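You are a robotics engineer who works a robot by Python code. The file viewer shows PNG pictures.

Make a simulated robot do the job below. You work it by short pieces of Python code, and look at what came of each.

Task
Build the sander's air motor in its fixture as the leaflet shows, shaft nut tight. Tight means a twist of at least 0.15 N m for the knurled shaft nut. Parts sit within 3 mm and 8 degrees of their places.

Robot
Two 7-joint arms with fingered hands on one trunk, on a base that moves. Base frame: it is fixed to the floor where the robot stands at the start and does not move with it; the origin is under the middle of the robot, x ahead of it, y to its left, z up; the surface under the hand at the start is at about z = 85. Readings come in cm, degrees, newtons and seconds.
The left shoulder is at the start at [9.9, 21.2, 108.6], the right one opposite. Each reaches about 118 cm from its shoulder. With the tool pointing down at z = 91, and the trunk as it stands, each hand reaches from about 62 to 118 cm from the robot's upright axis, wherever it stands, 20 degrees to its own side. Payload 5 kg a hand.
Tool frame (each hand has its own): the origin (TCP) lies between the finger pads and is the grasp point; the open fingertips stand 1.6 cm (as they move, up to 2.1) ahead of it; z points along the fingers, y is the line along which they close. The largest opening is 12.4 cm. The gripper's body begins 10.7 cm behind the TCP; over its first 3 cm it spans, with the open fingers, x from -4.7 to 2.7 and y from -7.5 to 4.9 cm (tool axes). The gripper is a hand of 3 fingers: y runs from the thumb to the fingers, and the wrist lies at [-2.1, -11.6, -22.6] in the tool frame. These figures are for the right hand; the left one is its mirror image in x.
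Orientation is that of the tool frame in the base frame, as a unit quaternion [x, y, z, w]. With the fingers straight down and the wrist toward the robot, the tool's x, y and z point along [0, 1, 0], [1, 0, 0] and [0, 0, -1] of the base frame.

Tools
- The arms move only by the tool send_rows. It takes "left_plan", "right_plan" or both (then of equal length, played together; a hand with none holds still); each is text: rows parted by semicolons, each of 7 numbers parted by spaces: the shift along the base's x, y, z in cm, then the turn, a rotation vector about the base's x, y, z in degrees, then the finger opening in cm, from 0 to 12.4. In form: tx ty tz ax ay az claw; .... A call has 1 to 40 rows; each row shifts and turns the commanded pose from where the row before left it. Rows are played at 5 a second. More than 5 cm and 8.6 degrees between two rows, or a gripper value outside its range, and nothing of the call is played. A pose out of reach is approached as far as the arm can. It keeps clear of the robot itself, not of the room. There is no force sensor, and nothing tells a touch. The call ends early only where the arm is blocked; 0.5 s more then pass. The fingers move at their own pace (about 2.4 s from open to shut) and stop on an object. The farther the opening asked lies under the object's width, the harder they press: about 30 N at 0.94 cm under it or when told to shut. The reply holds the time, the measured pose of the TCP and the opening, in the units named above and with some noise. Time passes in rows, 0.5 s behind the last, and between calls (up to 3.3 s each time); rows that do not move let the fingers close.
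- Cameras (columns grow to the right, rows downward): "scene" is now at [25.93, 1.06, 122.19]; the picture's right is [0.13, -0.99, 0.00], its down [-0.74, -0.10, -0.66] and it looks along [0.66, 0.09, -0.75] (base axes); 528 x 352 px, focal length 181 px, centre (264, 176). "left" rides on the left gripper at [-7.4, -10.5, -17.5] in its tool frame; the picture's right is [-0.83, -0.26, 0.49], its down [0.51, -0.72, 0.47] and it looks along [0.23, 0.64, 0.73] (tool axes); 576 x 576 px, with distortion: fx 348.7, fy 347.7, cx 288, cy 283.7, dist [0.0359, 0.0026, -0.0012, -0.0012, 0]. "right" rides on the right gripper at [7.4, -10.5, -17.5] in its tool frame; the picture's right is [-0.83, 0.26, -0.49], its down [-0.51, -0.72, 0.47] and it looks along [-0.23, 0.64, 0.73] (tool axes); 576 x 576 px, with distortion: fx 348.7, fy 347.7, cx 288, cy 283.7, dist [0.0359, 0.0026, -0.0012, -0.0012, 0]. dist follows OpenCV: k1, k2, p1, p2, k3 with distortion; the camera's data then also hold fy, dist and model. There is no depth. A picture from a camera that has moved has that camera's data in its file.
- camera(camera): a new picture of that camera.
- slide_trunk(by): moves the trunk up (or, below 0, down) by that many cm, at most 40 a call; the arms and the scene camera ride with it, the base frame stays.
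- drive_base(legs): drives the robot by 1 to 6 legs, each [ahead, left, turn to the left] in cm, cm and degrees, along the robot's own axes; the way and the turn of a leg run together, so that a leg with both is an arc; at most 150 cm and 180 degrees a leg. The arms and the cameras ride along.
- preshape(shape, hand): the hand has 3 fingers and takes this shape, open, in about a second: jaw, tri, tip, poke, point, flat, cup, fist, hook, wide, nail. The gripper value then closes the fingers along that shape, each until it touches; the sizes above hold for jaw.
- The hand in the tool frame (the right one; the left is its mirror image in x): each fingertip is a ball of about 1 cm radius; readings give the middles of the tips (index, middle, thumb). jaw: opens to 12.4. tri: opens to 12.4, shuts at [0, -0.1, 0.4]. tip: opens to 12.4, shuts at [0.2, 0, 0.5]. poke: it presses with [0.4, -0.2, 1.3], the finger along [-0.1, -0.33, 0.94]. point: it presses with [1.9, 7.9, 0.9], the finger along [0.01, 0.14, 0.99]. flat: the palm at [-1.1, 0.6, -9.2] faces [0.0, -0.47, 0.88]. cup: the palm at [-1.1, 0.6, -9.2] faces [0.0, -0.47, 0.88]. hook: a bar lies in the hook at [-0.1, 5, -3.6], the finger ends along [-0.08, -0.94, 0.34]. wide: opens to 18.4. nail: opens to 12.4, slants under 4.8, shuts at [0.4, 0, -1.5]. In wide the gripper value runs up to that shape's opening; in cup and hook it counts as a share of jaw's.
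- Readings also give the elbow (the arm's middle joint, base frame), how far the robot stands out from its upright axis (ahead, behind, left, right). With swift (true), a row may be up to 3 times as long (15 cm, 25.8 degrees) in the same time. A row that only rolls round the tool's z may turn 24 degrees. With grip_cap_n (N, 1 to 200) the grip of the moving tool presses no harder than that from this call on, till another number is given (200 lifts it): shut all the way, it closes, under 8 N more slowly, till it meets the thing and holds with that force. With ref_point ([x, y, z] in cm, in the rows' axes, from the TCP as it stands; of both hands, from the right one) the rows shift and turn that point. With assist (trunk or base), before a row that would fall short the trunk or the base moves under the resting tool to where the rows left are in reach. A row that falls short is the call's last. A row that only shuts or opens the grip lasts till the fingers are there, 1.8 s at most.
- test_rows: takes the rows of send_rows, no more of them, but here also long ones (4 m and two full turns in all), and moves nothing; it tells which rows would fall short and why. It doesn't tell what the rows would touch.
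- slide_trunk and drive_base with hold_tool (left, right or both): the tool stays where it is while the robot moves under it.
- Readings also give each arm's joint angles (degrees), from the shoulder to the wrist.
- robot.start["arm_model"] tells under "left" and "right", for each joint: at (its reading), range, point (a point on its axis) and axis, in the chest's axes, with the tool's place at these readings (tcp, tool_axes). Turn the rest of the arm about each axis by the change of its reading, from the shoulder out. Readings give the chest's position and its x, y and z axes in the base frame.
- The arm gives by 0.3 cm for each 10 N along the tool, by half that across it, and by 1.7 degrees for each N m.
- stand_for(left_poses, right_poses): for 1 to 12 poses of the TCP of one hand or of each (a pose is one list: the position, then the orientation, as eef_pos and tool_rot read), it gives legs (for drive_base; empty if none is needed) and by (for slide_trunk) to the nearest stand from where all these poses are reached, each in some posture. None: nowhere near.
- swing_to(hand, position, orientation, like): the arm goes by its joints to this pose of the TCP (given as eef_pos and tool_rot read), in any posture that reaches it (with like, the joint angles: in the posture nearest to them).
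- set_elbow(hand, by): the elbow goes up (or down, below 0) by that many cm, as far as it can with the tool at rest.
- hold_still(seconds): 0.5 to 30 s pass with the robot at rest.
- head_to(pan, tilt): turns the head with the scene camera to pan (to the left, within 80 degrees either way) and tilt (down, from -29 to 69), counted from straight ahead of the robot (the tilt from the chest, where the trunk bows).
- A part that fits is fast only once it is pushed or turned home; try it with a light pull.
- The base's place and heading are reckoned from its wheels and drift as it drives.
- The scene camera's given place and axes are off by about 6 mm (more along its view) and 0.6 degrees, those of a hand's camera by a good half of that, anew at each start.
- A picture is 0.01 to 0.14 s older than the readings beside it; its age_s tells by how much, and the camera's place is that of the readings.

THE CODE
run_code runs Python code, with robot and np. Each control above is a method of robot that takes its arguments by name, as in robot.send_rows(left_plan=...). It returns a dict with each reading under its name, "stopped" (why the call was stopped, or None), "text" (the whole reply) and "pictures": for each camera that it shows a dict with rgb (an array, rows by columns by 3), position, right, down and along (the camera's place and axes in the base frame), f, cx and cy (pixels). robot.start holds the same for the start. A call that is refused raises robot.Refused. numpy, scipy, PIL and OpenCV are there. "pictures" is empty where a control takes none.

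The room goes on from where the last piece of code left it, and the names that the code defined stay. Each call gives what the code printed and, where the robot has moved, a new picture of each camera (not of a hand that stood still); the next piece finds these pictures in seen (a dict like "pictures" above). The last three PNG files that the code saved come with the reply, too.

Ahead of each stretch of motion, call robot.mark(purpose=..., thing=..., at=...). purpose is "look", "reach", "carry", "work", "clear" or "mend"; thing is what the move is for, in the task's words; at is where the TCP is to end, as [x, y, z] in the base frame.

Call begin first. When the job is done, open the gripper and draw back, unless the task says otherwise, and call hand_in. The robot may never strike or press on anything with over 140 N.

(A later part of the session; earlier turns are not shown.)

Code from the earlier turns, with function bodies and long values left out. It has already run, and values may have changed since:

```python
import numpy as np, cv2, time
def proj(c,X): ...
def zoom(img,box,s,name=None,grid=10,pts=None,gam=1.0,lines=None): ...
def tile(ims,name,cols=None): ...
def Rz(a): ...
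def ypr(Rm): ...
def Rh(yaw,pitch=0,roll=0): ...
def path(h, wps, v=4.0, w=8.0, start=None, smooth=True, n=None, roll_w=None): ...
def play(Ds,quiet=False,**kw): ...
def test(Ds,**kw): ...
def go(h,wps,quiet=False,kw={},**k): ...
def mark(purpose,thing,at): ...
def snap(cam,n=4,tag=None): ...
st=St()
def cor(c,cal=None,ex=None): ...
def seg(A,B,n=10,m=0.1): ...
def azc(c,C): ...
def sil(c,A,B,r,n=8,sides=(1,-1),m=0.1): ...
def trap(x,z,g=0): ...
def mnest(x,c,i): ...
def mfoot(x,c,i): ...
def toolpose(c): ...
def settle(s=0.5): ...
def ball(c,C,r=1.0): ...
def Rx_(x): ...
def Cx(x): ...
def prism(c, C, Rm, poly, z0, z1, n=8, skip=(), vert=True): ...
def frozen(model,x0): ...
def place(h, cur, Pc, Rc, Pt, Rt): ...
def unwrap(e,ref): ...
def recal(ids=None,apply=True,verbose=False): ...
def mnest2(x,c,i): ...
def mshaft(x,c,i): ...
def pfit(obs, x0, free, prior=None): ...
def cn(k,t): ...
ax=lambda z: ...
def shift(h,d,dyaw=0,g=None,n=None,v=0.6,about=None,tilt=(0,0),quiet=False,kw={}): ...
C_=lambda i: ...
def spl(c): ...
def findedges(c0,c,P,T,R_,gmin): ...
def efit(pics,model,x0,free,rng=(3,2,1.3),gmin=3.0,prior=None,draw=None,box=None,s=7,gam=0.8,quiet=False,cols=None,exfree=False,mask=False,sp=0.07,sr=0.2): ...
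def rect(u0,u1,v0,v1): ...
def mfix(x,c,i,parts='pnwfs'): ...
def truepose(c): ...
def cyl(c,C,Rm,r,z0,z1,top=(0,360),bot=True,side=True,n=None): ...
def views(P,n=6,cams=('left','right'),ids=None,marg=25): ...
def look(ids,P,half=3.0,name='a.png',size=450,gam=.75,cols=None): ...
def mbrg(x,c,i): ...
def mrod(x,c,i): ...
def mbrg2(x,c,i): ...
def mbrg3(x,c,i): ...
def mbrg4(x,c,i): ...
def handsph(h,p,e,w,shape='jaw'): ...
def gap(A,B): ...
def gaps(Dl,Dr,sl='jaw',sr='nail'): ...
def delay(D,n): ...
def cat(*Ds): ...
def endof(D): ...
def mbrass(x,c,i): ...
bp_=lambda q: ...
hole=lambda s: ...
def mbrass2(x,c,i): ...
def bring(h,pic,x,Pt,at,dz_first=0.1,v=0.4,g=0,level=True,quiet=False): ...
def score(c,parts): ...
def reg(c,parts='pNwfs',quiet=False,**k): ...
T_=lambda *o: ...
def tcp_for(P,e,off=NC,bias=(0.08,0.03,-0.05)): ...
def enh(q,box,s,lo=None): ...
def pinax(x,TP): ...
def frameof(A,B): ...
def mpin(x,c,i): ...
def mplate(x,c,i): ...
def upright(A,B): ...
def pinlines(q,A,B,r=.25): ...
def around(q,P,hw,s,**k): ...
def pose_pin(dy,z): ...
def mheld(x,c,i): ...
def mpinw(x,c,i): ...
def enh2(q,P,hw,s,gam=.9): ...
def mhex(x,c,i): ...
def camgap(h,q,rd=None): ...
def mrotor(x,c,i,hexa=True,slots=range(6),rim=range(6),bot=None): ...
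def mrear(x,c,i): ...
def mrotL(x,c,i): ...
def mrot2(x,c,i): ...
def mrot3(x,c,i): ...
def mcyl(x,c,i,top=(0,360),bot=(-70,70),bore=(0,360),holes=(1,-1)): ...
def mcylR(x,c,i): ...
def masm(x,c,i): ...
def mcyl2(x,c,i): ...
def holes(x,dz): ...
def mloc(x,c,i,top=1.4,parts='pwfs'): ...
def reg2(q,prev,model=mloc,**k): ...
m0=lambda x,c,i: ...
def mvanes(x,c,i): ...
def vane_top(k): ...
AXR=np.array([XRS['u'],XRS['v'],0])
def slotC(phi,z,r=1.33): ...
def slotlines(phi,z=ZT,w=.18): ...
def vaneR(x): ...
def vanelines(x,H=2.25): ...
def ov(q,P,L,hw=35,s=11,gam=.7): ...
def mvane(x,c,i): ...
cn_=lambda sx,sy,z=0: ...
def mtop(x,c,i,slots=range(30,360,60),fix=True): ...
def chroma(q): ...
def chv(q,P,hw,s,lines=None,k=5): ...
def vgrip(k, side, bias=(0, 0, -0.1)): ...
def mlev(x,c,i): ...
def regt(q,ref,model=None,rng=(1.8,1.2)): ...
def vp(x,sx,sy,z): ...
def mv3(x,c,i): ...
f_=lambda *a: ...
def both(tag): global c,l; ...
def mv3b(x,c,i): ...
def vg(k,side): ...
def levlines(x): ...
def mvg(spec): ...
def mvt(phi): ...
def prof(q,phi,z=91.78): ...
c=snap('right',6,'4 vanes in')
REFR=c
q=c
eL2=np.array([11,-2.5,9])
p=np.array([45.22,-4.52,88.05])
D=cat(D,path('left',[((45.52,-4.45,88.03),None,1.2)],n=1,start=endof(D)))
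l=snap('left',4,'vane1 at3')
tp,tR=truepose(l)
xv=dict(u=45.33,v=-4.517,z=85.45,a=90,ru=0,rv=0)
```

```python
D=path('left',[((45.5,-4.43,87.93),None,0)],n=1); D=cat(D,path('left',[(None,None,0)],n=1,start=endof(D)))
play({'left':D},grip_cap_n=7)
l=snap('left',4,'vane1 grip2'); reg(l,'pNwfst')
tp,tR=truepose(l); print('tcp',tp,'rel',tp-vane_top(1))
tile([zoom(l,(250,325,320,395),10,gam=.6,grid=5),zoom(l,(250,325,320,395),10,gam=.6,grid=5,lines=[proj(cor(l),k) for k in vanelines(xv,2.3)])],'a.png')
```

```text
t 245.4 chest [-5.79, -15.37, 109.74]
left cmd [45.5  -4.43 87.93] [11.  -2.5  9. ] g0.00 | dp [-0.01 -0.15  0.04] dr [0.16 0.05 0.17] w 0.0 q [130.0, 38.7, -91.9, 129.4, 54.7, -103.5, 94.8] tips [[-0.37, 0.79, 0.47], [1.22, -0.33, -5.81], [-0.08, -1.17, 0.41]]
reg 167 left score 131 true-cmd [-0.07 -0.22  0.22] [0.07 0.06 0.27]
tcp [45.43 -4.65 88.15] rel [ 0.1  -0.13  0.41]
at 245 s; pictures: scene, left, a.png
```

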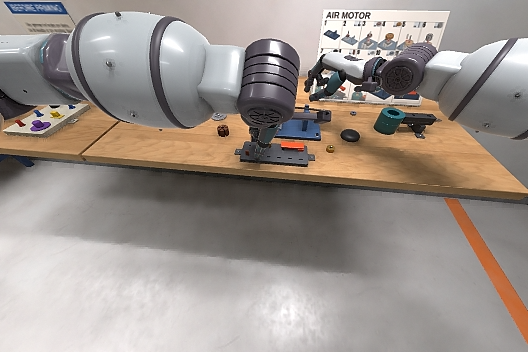

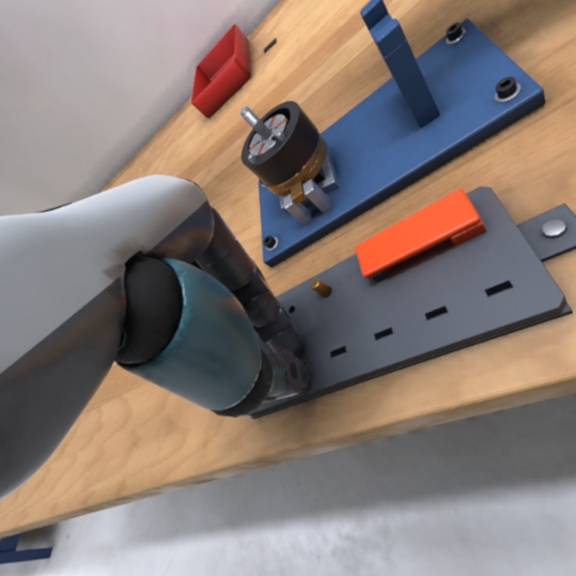

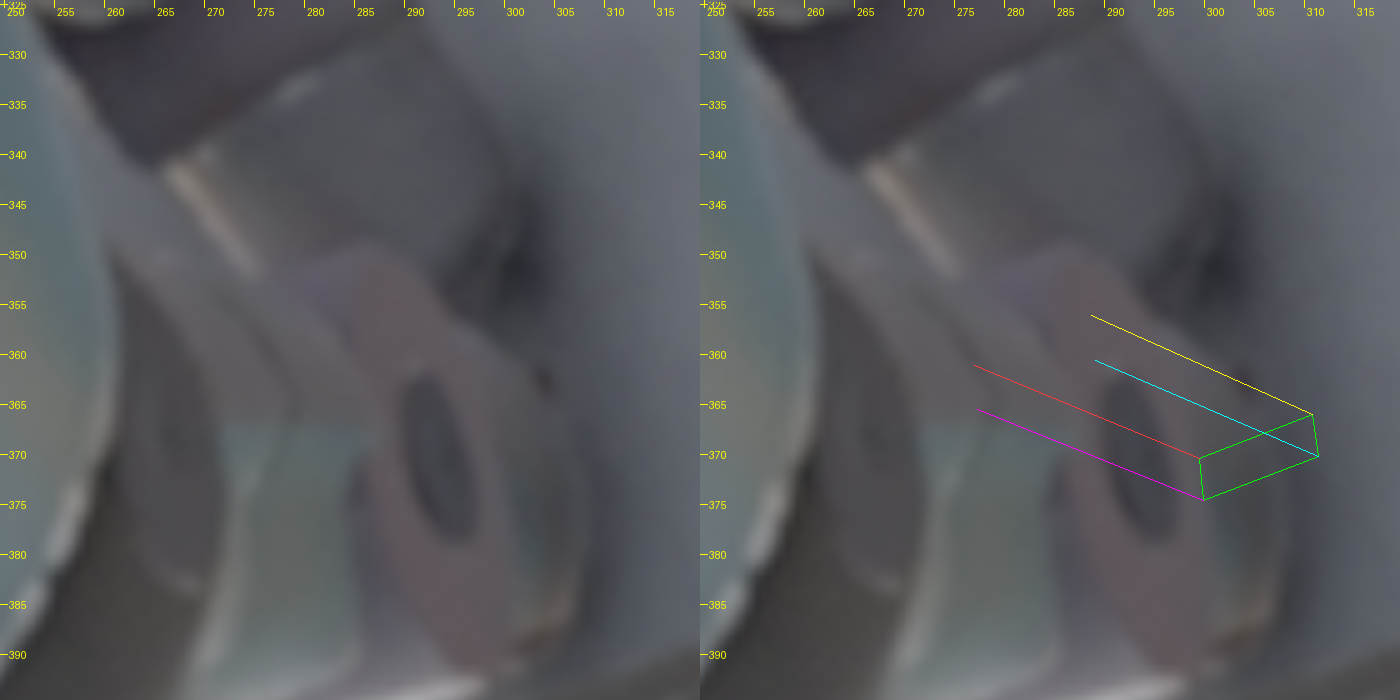

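```python
T=slotC(210,94.9,1.33)
mark('carry','vane',T)
go('left',[(st.p['left']+[0,0,1.5],None,0)],v=.5,smooth=False)
l=snap('left',4,'vane1 lifted'); reg(l,'pNwfst')
tp,tR=truepose(l); print('tcp',tp,'rel',tp-vane_top(1))
s=snap('scene',8);uv=proj(s,(45.4,-4.5,87.5))[0]
tile([zoom(l,(250,325,325,395),10,gam=.6,grid=5),zoom(s,(uv[0]-20,uv[1]-20,uv[0]+20,uv[1]+20),17,gam=.7)],'a.png')
```

```text
t 246.6 chest [-5.75, -15.34, 109.74]
left cmd [45.5  -4.43 89.43] [11.  -2.5  9. ] g0.00 | dp [ 0.19 -0.22 -0.08] dr [ 0.22 -0.19  0.15] w 0.0 q [130.7, 38.7, -90.8, 129.3, 55.9, -104.3, 94.2] tips [[-0.29, 0.81, 0.48], [1.19, -0.35, -6.95], [0.0, -1.15, 0.29]]
reg 168 left score 135 true-cmd [ 0.05 -0.17  0.02] [ 0.1  -0.1   0.31]
tcp [45.55 -4.6  89.45] rel [ 0.22 -0.08  1.7 ]
at 247 s; pictures: scene, left, a.png
```

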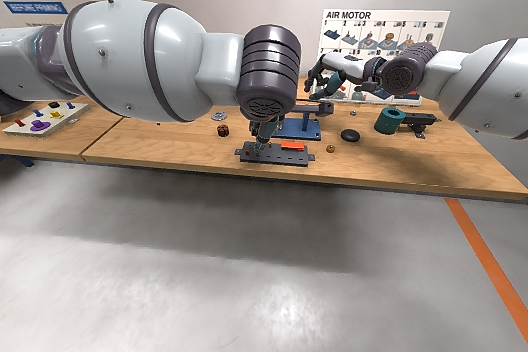

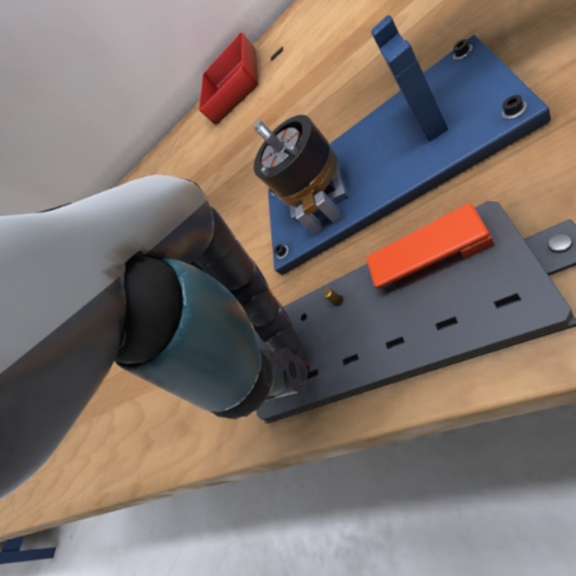

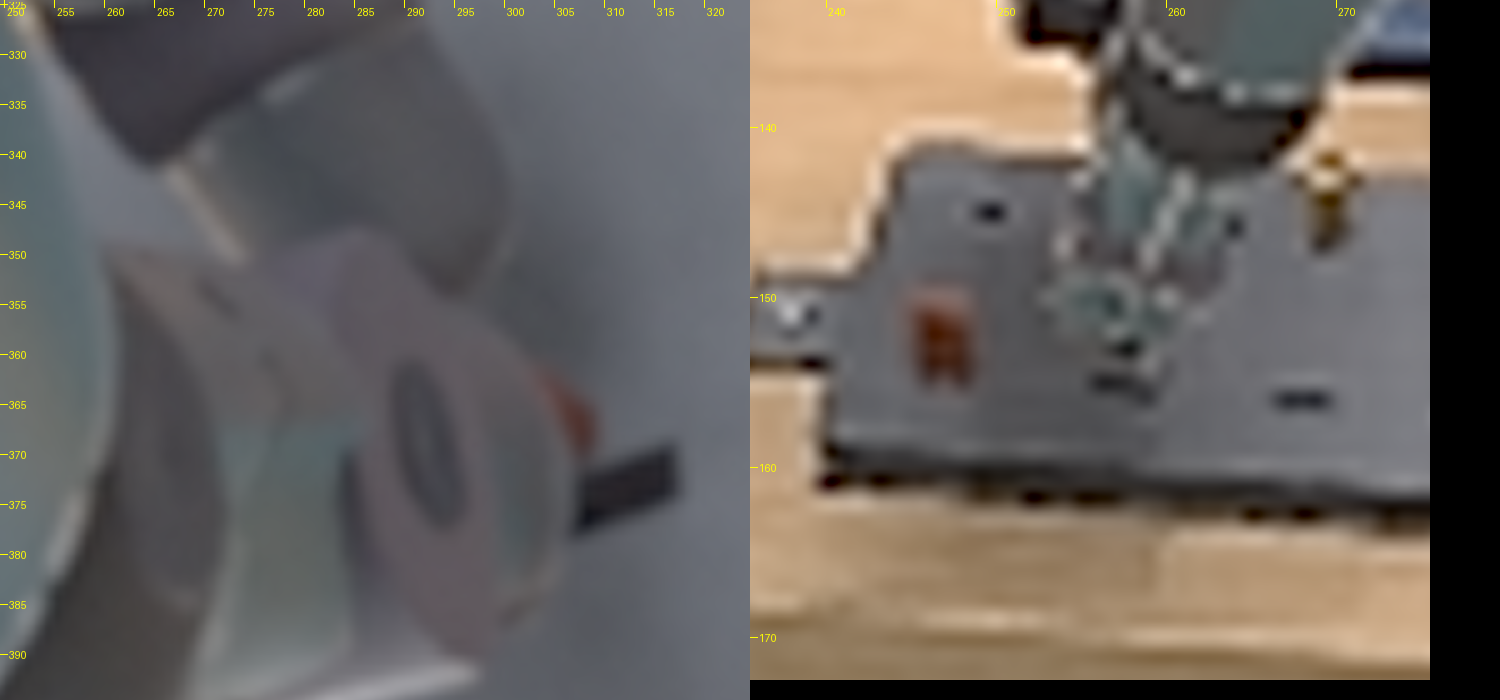

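```python
e210=np.array([-49,-4.5,9]); T=np.array([59.78,-8.68,95.0])
D=path('left',[(st.p['left']+[1.5,-.3,3.6],(0,-3,9),0),((53,-7.5,T[2]+1.0),(-28,-4,9),0),(T+[-1.2,-.6,.7],e210,0),(T,e210,0)],v=2.6,w=7.5)
print(len(D),min(gaps(D,path('right',[(None,None,None)]),'jaw','jaw')),test({'left':D})[:60])
play({'left':D})
def both(tag):
    global l,c
    l=snap('left',5,tag); c=snap('right',6,tag)
    regt(c,REFR); reg(l,'pNwfs',quiet=True)
    efit([l],mtop,{},[],exfree=True,mask=True,rng=(2.2,1.6,1.1),sp=.1,quiet=True)
    a,b=truepose(l); print(l['id'],l['cam'],'true',a,'true-cmd',a-l['cp'],ypr(b)-ypr(Rh(*l['ce'])))
both('vane1 hover')
P=slotC(210,91.8,1.33)
x1=dict(u=P[0],v=P[1],z=92.2,a=210,ru=0,rv=0,H=2.35,w=.92,t=.245)
tile([ov(c,P+[0,0,.6],[],24,15,.6),ov(l,P+[0,0,.3],[],24,15,.6),ov(c,P+[0,0,.6],vanelines(x1,2.35)+slotlines(210),24,15,.6),ov(l,P+[0,0,.3],vanelines(x1,2.35)+slotlines(210),24,15,.6)],'a.png',2)
```

```text
12 7.5 every row is in reach
left fingertips at the last pose, as n
t 249.5 chest [-5.65, -15.34, 109.69]
left cmd [59.78 -8.68 95.  ] [-49.   -4.5   9. ] g0.00 | dp [ 0.22 -0.22 -0.11] dr [-0.   -0.07  0.12] w 0.0 q [129.9, 42.8, -84.9, 107.4, 74.0, -59.1, 18.1] tips [[-0.29, 0.81, 0.48], [1.17, -0.26, -7.08], [0.11, -1.09, 0.35]]
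171 right true-cmd [-0.07 -0.19 -0.09] [-0.03  0.2  -0.41] trk med 0.89
170 left true [60.02 -8.71 94.89] true-cmd [ 0.24 -0.03 -0.11] [-0.02 -0.11 -0.08]
at 249 s; pictures: scene, left, a.png
```

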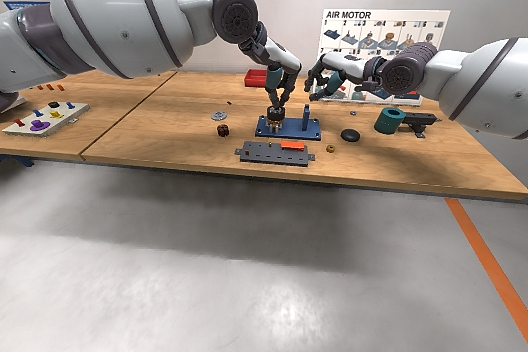

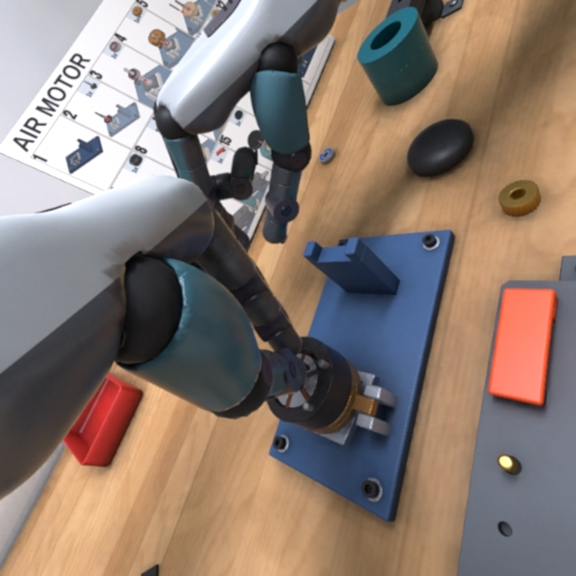

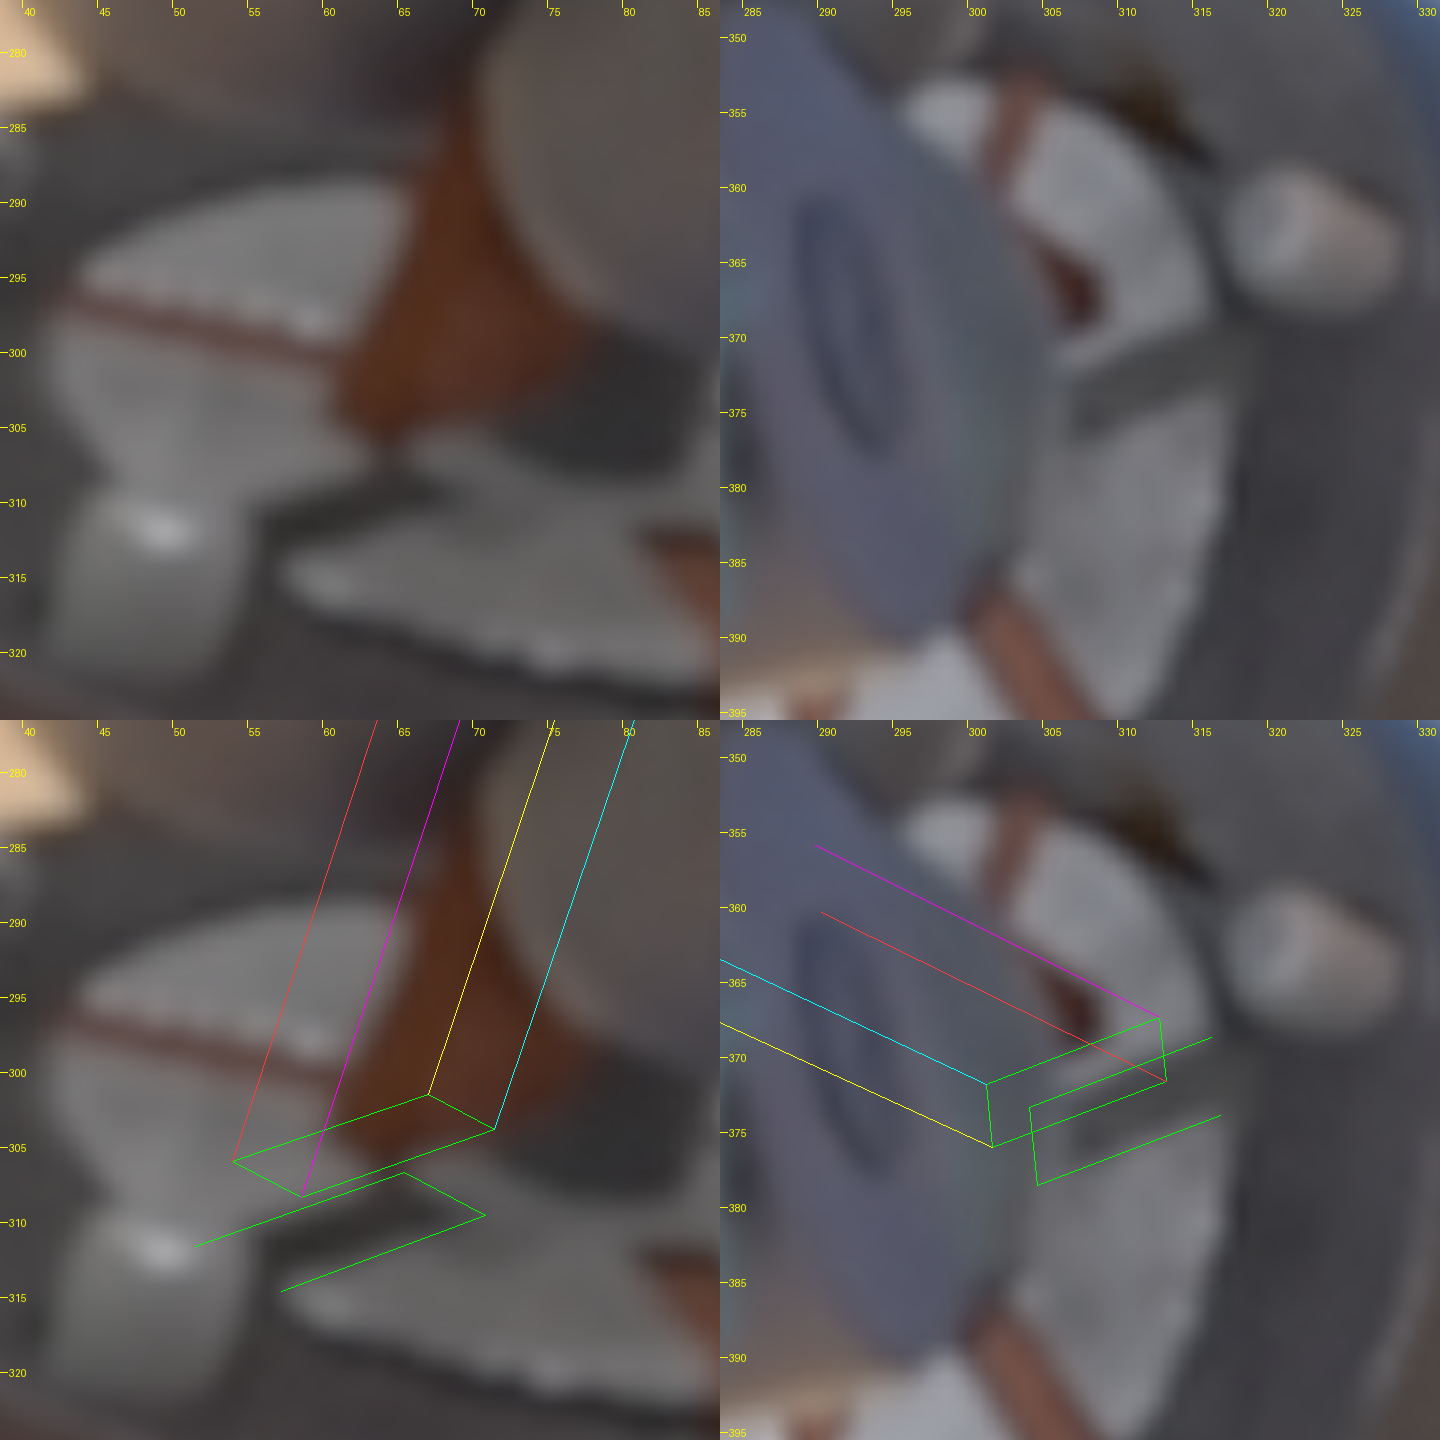

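```python
g_=lambda *a:(lambda x:Cx(x)+vaneR(x)@[a[0]*.46,a[1]*.1225,a[2]])
x0=pfit([(c,g_(1,-1,0),(60.2,304.7)),(c,g_(1,1,0),(63.8,306.8)),(c,g_(-1,1,0),(76.5,302.6)),(l,g_(1,1,0),(308.8,365.7)),(l,g_(1,-1,0),(309.2,369))],x1,['u','v','z','a'])
sp210={'right':[((-1,1,0),(1,1,0),10),((1,-1,0),(1,1,0),3),((1,-1,0),(1,-1,1.2),12),((-1,1,0),(-1,1,.3),3),((1,1,0),(1,1,1.0),7)],'left':[((1,1,0),(1,1,.55),6),((1,-1,0),(.6,-1,0),3),((1,-1,0),(1,1,0),3)]}
x=efit([c,l],mvg(sp210),x0,['u','v','z','a','ru','rv'],rng=(1.8,1.2),prior=dict(ru=4,rv=4,a=5),draw='b.png',box=22,s=16,gam=.55,gmin=1.5)
print(Rz(-210)@(Cx(x)-AXR), truepose(l)[1].T@(Cx(x)-truepose(l)[0]),Rz(-210)@vaneR(x)[:,2])
```

```text
pfit u=60.167 v=-8.641 z=92.328 a=209.232 res [ 0.  -0.1  0.3 -0.1  0.1 -0.2  0.4 -0.   0.3  0.2]
u=60.146(0.01) v=-8.643(0.01) z=92.347(0.01) a=208.527(1.27) ru=4.647(2.07) rv=2.298(1.36) | n [(32, 35), (12, 12)] med 0.18 
[ 1.17  0.16 92.35] [-0.26 -0.17  2.52] [0.01 0.09 1.  ]
at 249 s; pictures: b.png
```

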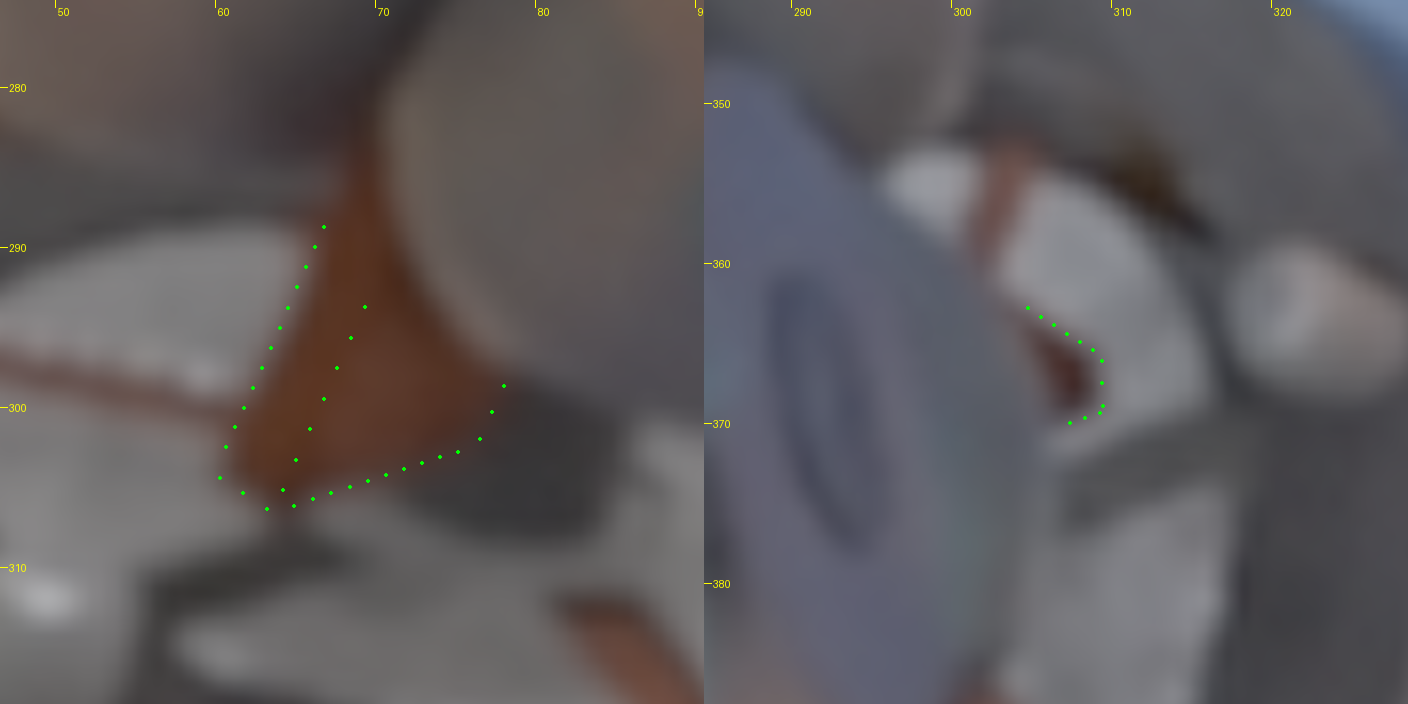

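```python
tgt=slotC(210,92.0,1.35); d=tgt-Cx(x); print(d)
ab=Cx(x)-(truepose(l)[0]-l['cp'])
shift('left',d,1.0,about=ab,tilt=(-3.1,-1.7),n=2)
both('vane1 mouth')
x1=dict(x); x1.update(u=tgt[0],v=tgt[1],z=tgt[2],ru=1,rv=.5,a=209.5)
x=efit([c,l],mvg(sp210),x1,['u','v','z','a','ru','rv'],rng=(2.5,1.8,1.2),prior=dict(ru=2,rv=2,a=2),draw='b.png',box=22,s=16,gam=.55,gmin=1.5)
print(Rz(-210)@(Cx(x)-AXR), truepose(l)[1].T@(Cx(x)-truepose(l)[0]),Rz(-210)@vaneR(x)[:,2])
```

```text
[-0.23  0.05 -0.35]
t 250.5 chest [-5.66, -15.43, 109.75]
left cmd [59.47 -8.5  94.65] [-47.91  -7.94   8.18] g0.00 | dp [ 0.24 -0.18 -0.17] dr [ 0.22 -0.12 -0.17] w 0.0 q [128.8, 44.8, -84.9, 109.8, 71.2, -55.7, 21.0] tips [[-0.29, 0.81, 0.48], [1.17, -0.26, -7.08], [0.11, -1.09, 0.35]]
173 right true-cmd [-0.1  -0.22 -0.1 ] [-0.15  0.14 -0.37] trk med 0.93
172 left true [59.6  -8.55 94.54] true-cmd [ 0.13 -0.05 -0.11] [-0.2  -0.03  0.23]
u=59.798(0.01) v=-8.583(0.01) z=92.022(0.02) a=210.280(0.95) ru=2.629(1.74) rv=-0.132(1.11) | n [(35, 35), (12, 12)] med 0.14 
[ 1.44 -0.07 92.02] [-0.25 -0.19  2.51] [0.02 0.04 1.  ]
at 250 s; pictures: scene, left, b.png
```

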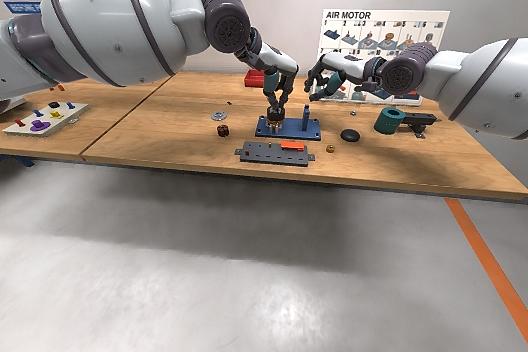

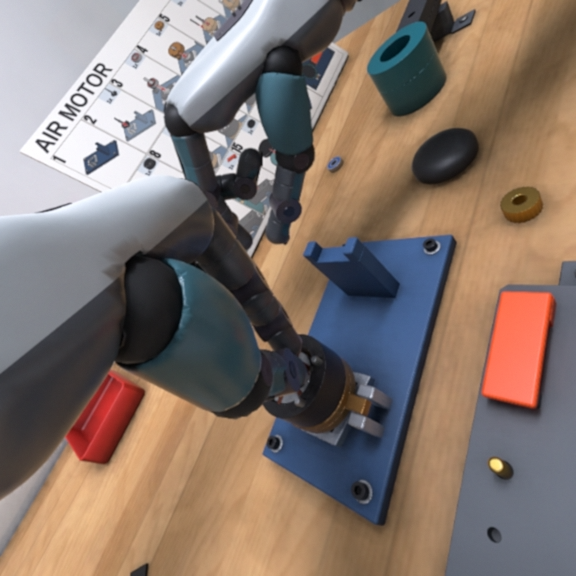

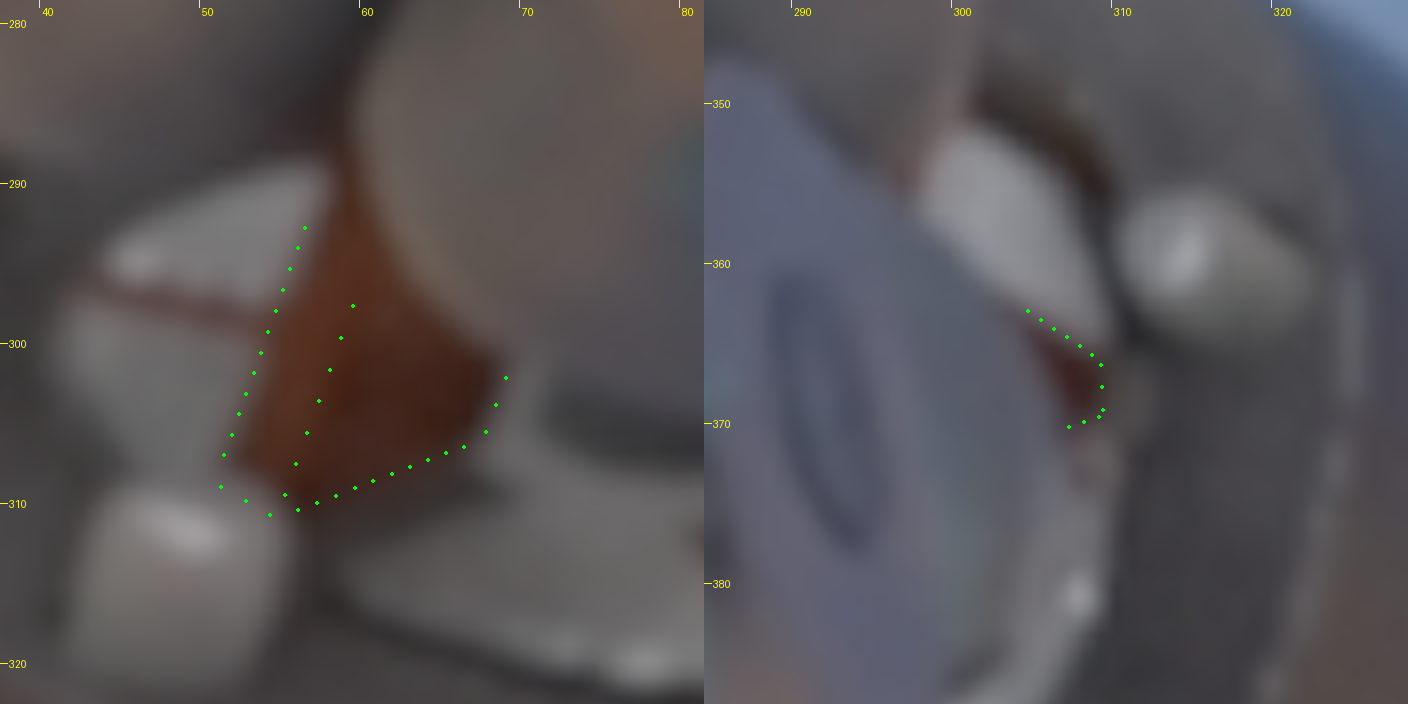

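```python
p=st.p['left'].copy(); dl=Rz(210)@[-.09,.065,0]
D=path('left',[(p+dl+[0,0,-.05],None,0)],n=1)
D=cat(D,path('left',[(p+dl+[0,0,-.72],None,0)],n=4,smooth=False,start=endof(D)))
play({'left':D})
both('vane1 in')
tile([ov(c,P+[0,0,1.0],[],28,13,.6),ov(l,P+[0,0,.3],slotlines(210),24,15,.55)],'a.png',2)
```

```text
t 251.8 chest [-5.66, -15.42, 109.74]
left cmd [59.58 -8.51 93.93] [-47.91  -7.94   8.18] g0.00 | dp [ 0.22 -0.05 -0.29] dr [ 0.22 -0.12 -0.17] w 0.0 q [128.1, 44.9, -85.0, 109.7, 70.6, -55.3, 21.0] tips [[-0.29, 0.81, 0.48], [1.17, -0.26, -7.08], [0.03, -1.08, 0.27]]
175 right true-cmd [-0.06 -0.17 -0.1 ] [-0.01  0.16 -0.32] trk med 1.30
174 left true [59.73 -8.43 93.79] true-cmd [ 0.14  0.08 -0.13] [-0.21 -0.03  0.15]
at 252 s; pictures: scene, left, a.png
```

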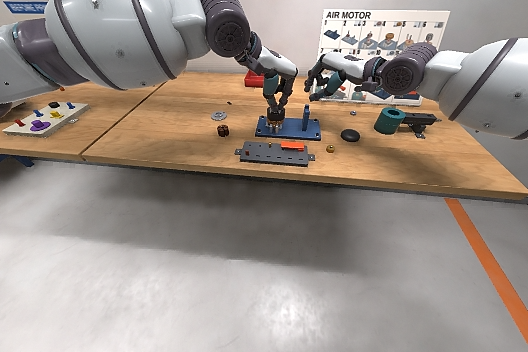

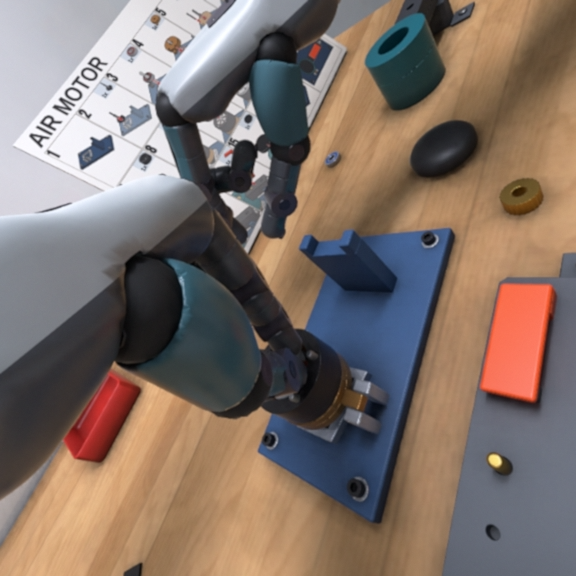

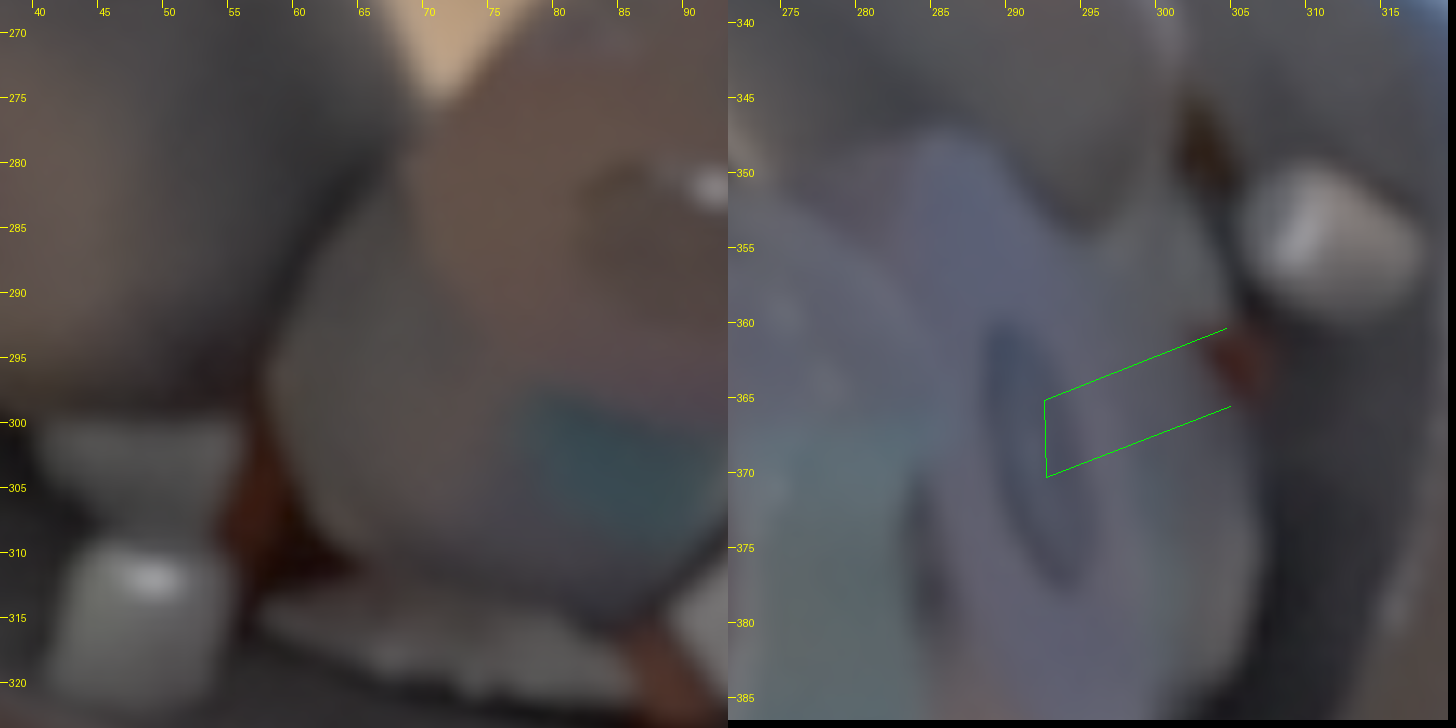

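```python
go('left',[(None,None,1.1)],n=1,quiet=True)
both('vane1 released')
tile([ov(c,P+[0,0,.8],[],30,12,.55),ov(l,P+[0,0,.6],[],30,12,.55)],'a.png',2)
```

```text
177 right true-cmd [ 0.   -0.18 -0.15] [-0.07  0.17 -0.1 ] trk med 5.66
176 left true [59.74 -8.44 93.81] true-cmd [ 0.16  0.07 -0.12] [-0.23  0.02  0.17]
at 253 s; pictures: scene, left, a.png
```

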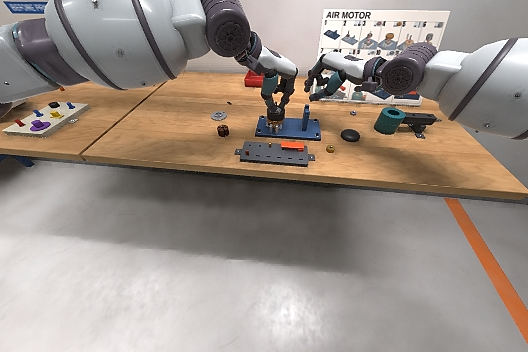

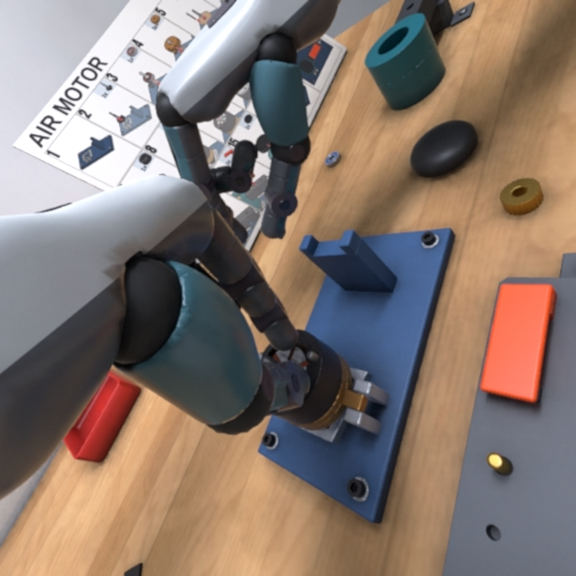

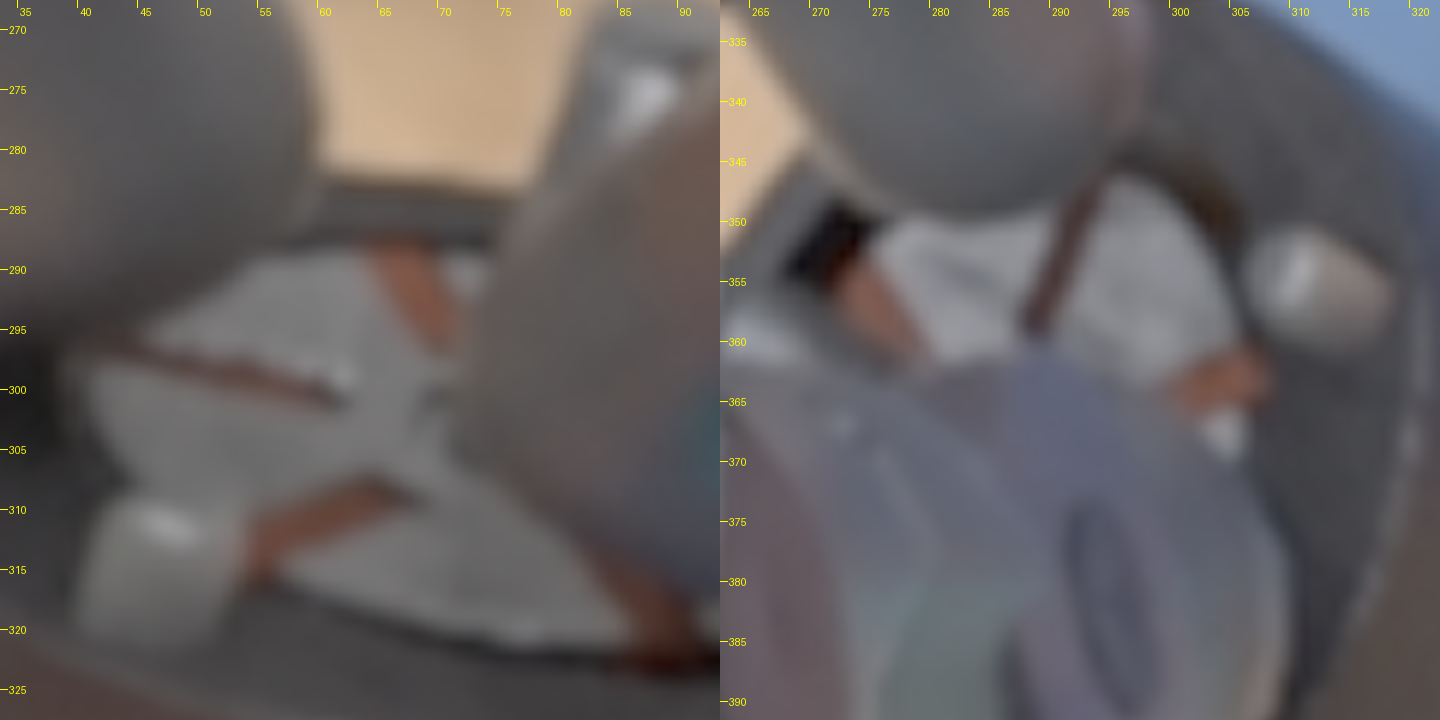

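```python
eL3=np.array([11,-4,11]); p=np.array([45.48,-1.2,88.03])
q=st.p['left']
mark('reach','vane',p)
D=path('left',[(q+[-.2,-.1,1.6],None,1.2),(q+[-3,.6,2.6],(-38,-7,9),1.2),((50,-3,94),(-5,-5,10),1.2),(p+[.3,-.1,3.4],eL3,1.2),(p+[0,0,1.8],eL3,1.2)],v=2.8,w=7.5)
D=cat(D,path('left',[(p,eL3,1.2)],v=.7,smooth=False,start=endof(D)))
print(test({'left':D})[:60])
play({'left':D})
l=snap('left',4,'vane0 at'); reg(l,'pNwfst')
c=snap('right',6,'5 vanes in'); regt(c,REFR)
tp,tR=truepose(l); print('tcp',tp,'rel',tp-vane_top(0))
tile([zoom(l,(250,325,320,395),10,gam=.6,grid=5),ov(c,AXR+[0,0,91.8],[],45,8)],'a.png')
```

```text
every row is in reach
left fingertips at the last pose, as n
t 256.4 chest [-5.84, -15.28, 109.76]
left cmd [45.48 -1.2  88.03] [11. -4. 11.] g1.20 | dp [ 0.14 -0.22  0.08] dr [-0.03  0.35 -0.1 ] w 1.14 q [129.0, 42.2, -91.6, 131.0, 52.3, -104.2, 91.8] tips [[-0.29, 1.6, 0.46], [1.29, -0.46, -5.74], [-0.08, -1.7, 0.35]]
reg 178 left score 111 true-cmd [ 0.11 -0.13  0.07] [-0.1   0.1   0.08]
179 right true-cmd [-0.06 -0.18 -0.08] [-0.04  0.31 -0.33] trk med 0.15
tcp [45.59 -1.33 88.1 ] rel [0.27 0.19 0.35]
at 256 s; pictures: scene, left, a.png
```

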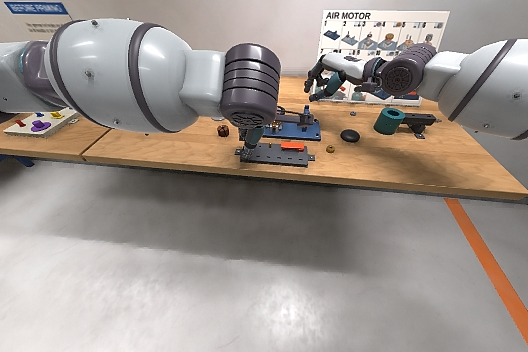

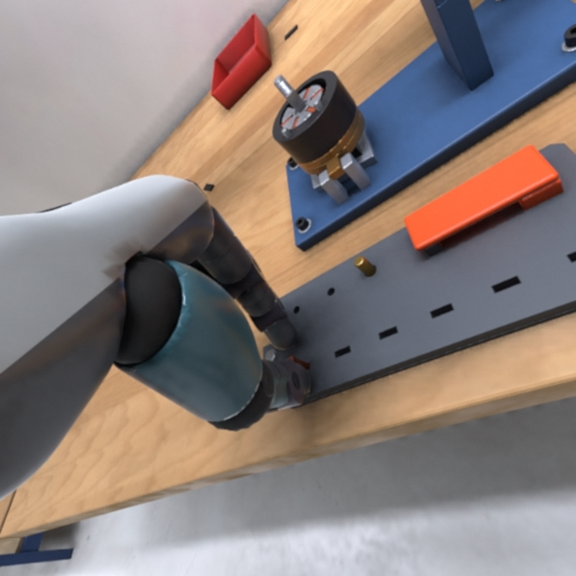

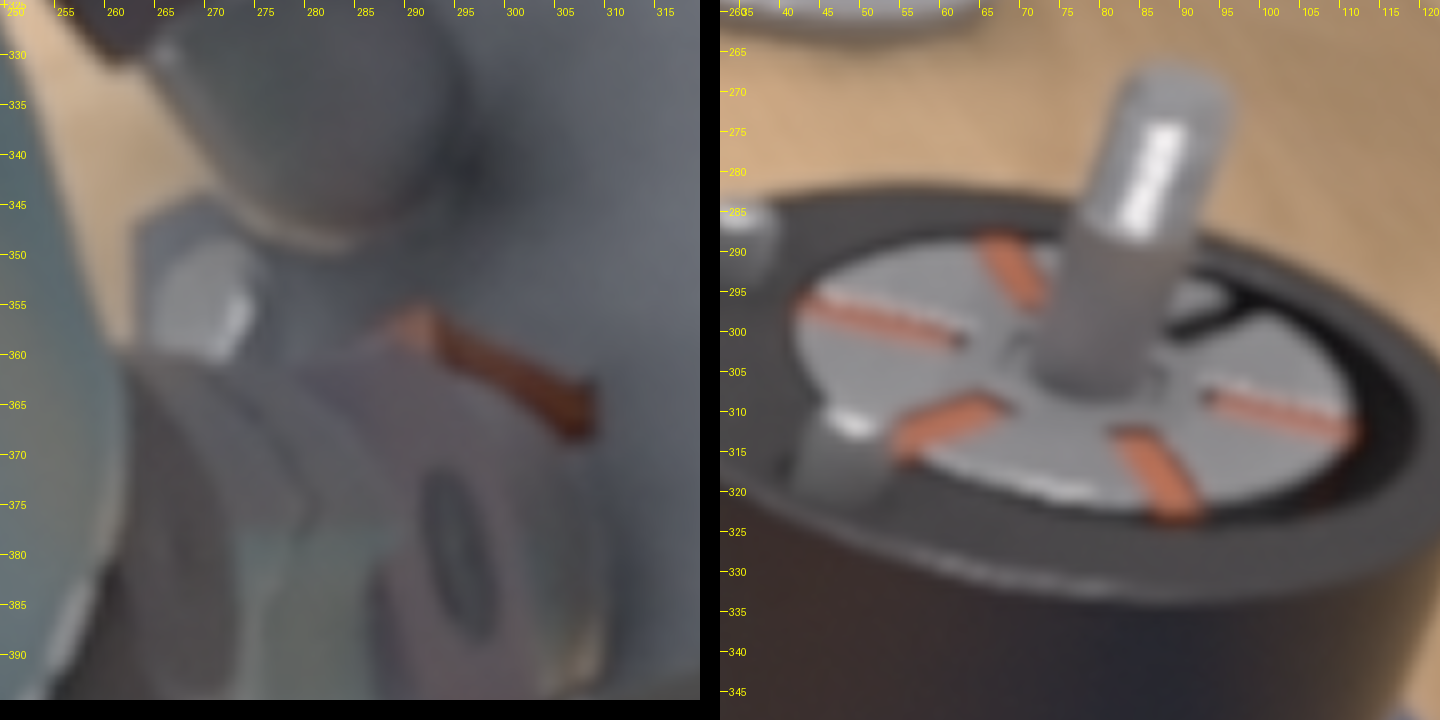

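```python
D=path('left',[(st.p['left']+[-.07,-.03,-.08],None,0)],n=1); D=cat(D,path('left',[(None,None,0)],n=1,start=endof(D)))
play({'left':D},grip_cap_n=7)
if st.rd['left_fingertips'][2][1]>-1.32:
    T=np.array([62.2,-7.09,94.9]); e30=np.array([-48.5,-7.5,11])
    mark('carry','vane',T)
    D1=path('left',[(st.p['left']+[0,0,1.5],None,0)],v=0.5,smooth=False)
    D2=path('left',[(st.p['left']+[1.5,-.3,5.3],(0,-5,11),0),((53,-3,96.3),(-26,-6,11),0),((60,-4.6,96.4),(-45,-7,11),0),(T+[.3,.6,.9],e30,0),(T,e30,0)],v=2.6,w=7.5,start=endof(D1))
    D=cat(D1,D2);print(len(D),min(gaps(D,path('right',[(None,None,None)]),'jaw','jaw')),test({'left':D})[:60])
    play({'left':D})
    both('vane0 hover')
    P=slotC(30,91.8,1.33)
    x1=dict(u=P[0],v=P[1],z=92.2,a=30,ru=0,rv=0,H=2.35,w=.92,t=.245)
    tile([ov(c,P+[0,0,.6],[],24,15,.6),ov(l,P+[0,0,.3],[],24,15,.6),ov(c,P+[0,0,.6],vanelines(x1,2.35)+slotlines(30),24,15,.6),ov(l,P+[0,0,.3],vanelines(x1,2.35)+slotlines(30),24,15,.6)],'a.png',2)
```

```text
t 257.3 chest [-5.89, -15.33, 109.77]
left cmd [45.41 -1.23 87.95] [11. -4. 11.] g0.00 | dp [ 0.04 -0.29  0.08] dr [-0.19  0.36 -0.1 ] w 0.0 q [128.9, 42.1, -91.5, 131.1, 52.5, -104.3, 91.9] tips [[-0.3, 0.79, 0.65], [1.29, -0.46, -5.74], [0.09, -1.21, 0.35]]
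15 7.3 every row is in reach
left fingertips at the last pose, as n
t 261.3 chest [-5.72, -15.42, 109.6]
left cmd [62.2  -7.09 94.9 ] [-48.5  -7.5  11. ] g0.00 | dp [ 0.2  -0.08 -0.17] dr [-0.04  0.17  0.1 ] w 0.0 q [130.0, 44.2, -86.0, 106.3, 71.9, -55.4, 17.1] tips [[-0.34, 0.57, 0.46], [1.27, -0.41, -7.15], [0.09, -1.21, 0.35]]
181 right true-cmd [-0.04 -0.17 -0.1 ] [-0.01  0.29 -0.37] trk med 0.42
180 left true [62.36 -7.   94.75] true-cmd [ 0.16  0.09 -0.15] [ 0.05 -0.05 -0.4 ]
at 261 s; pictures: scene, left, a.png
```

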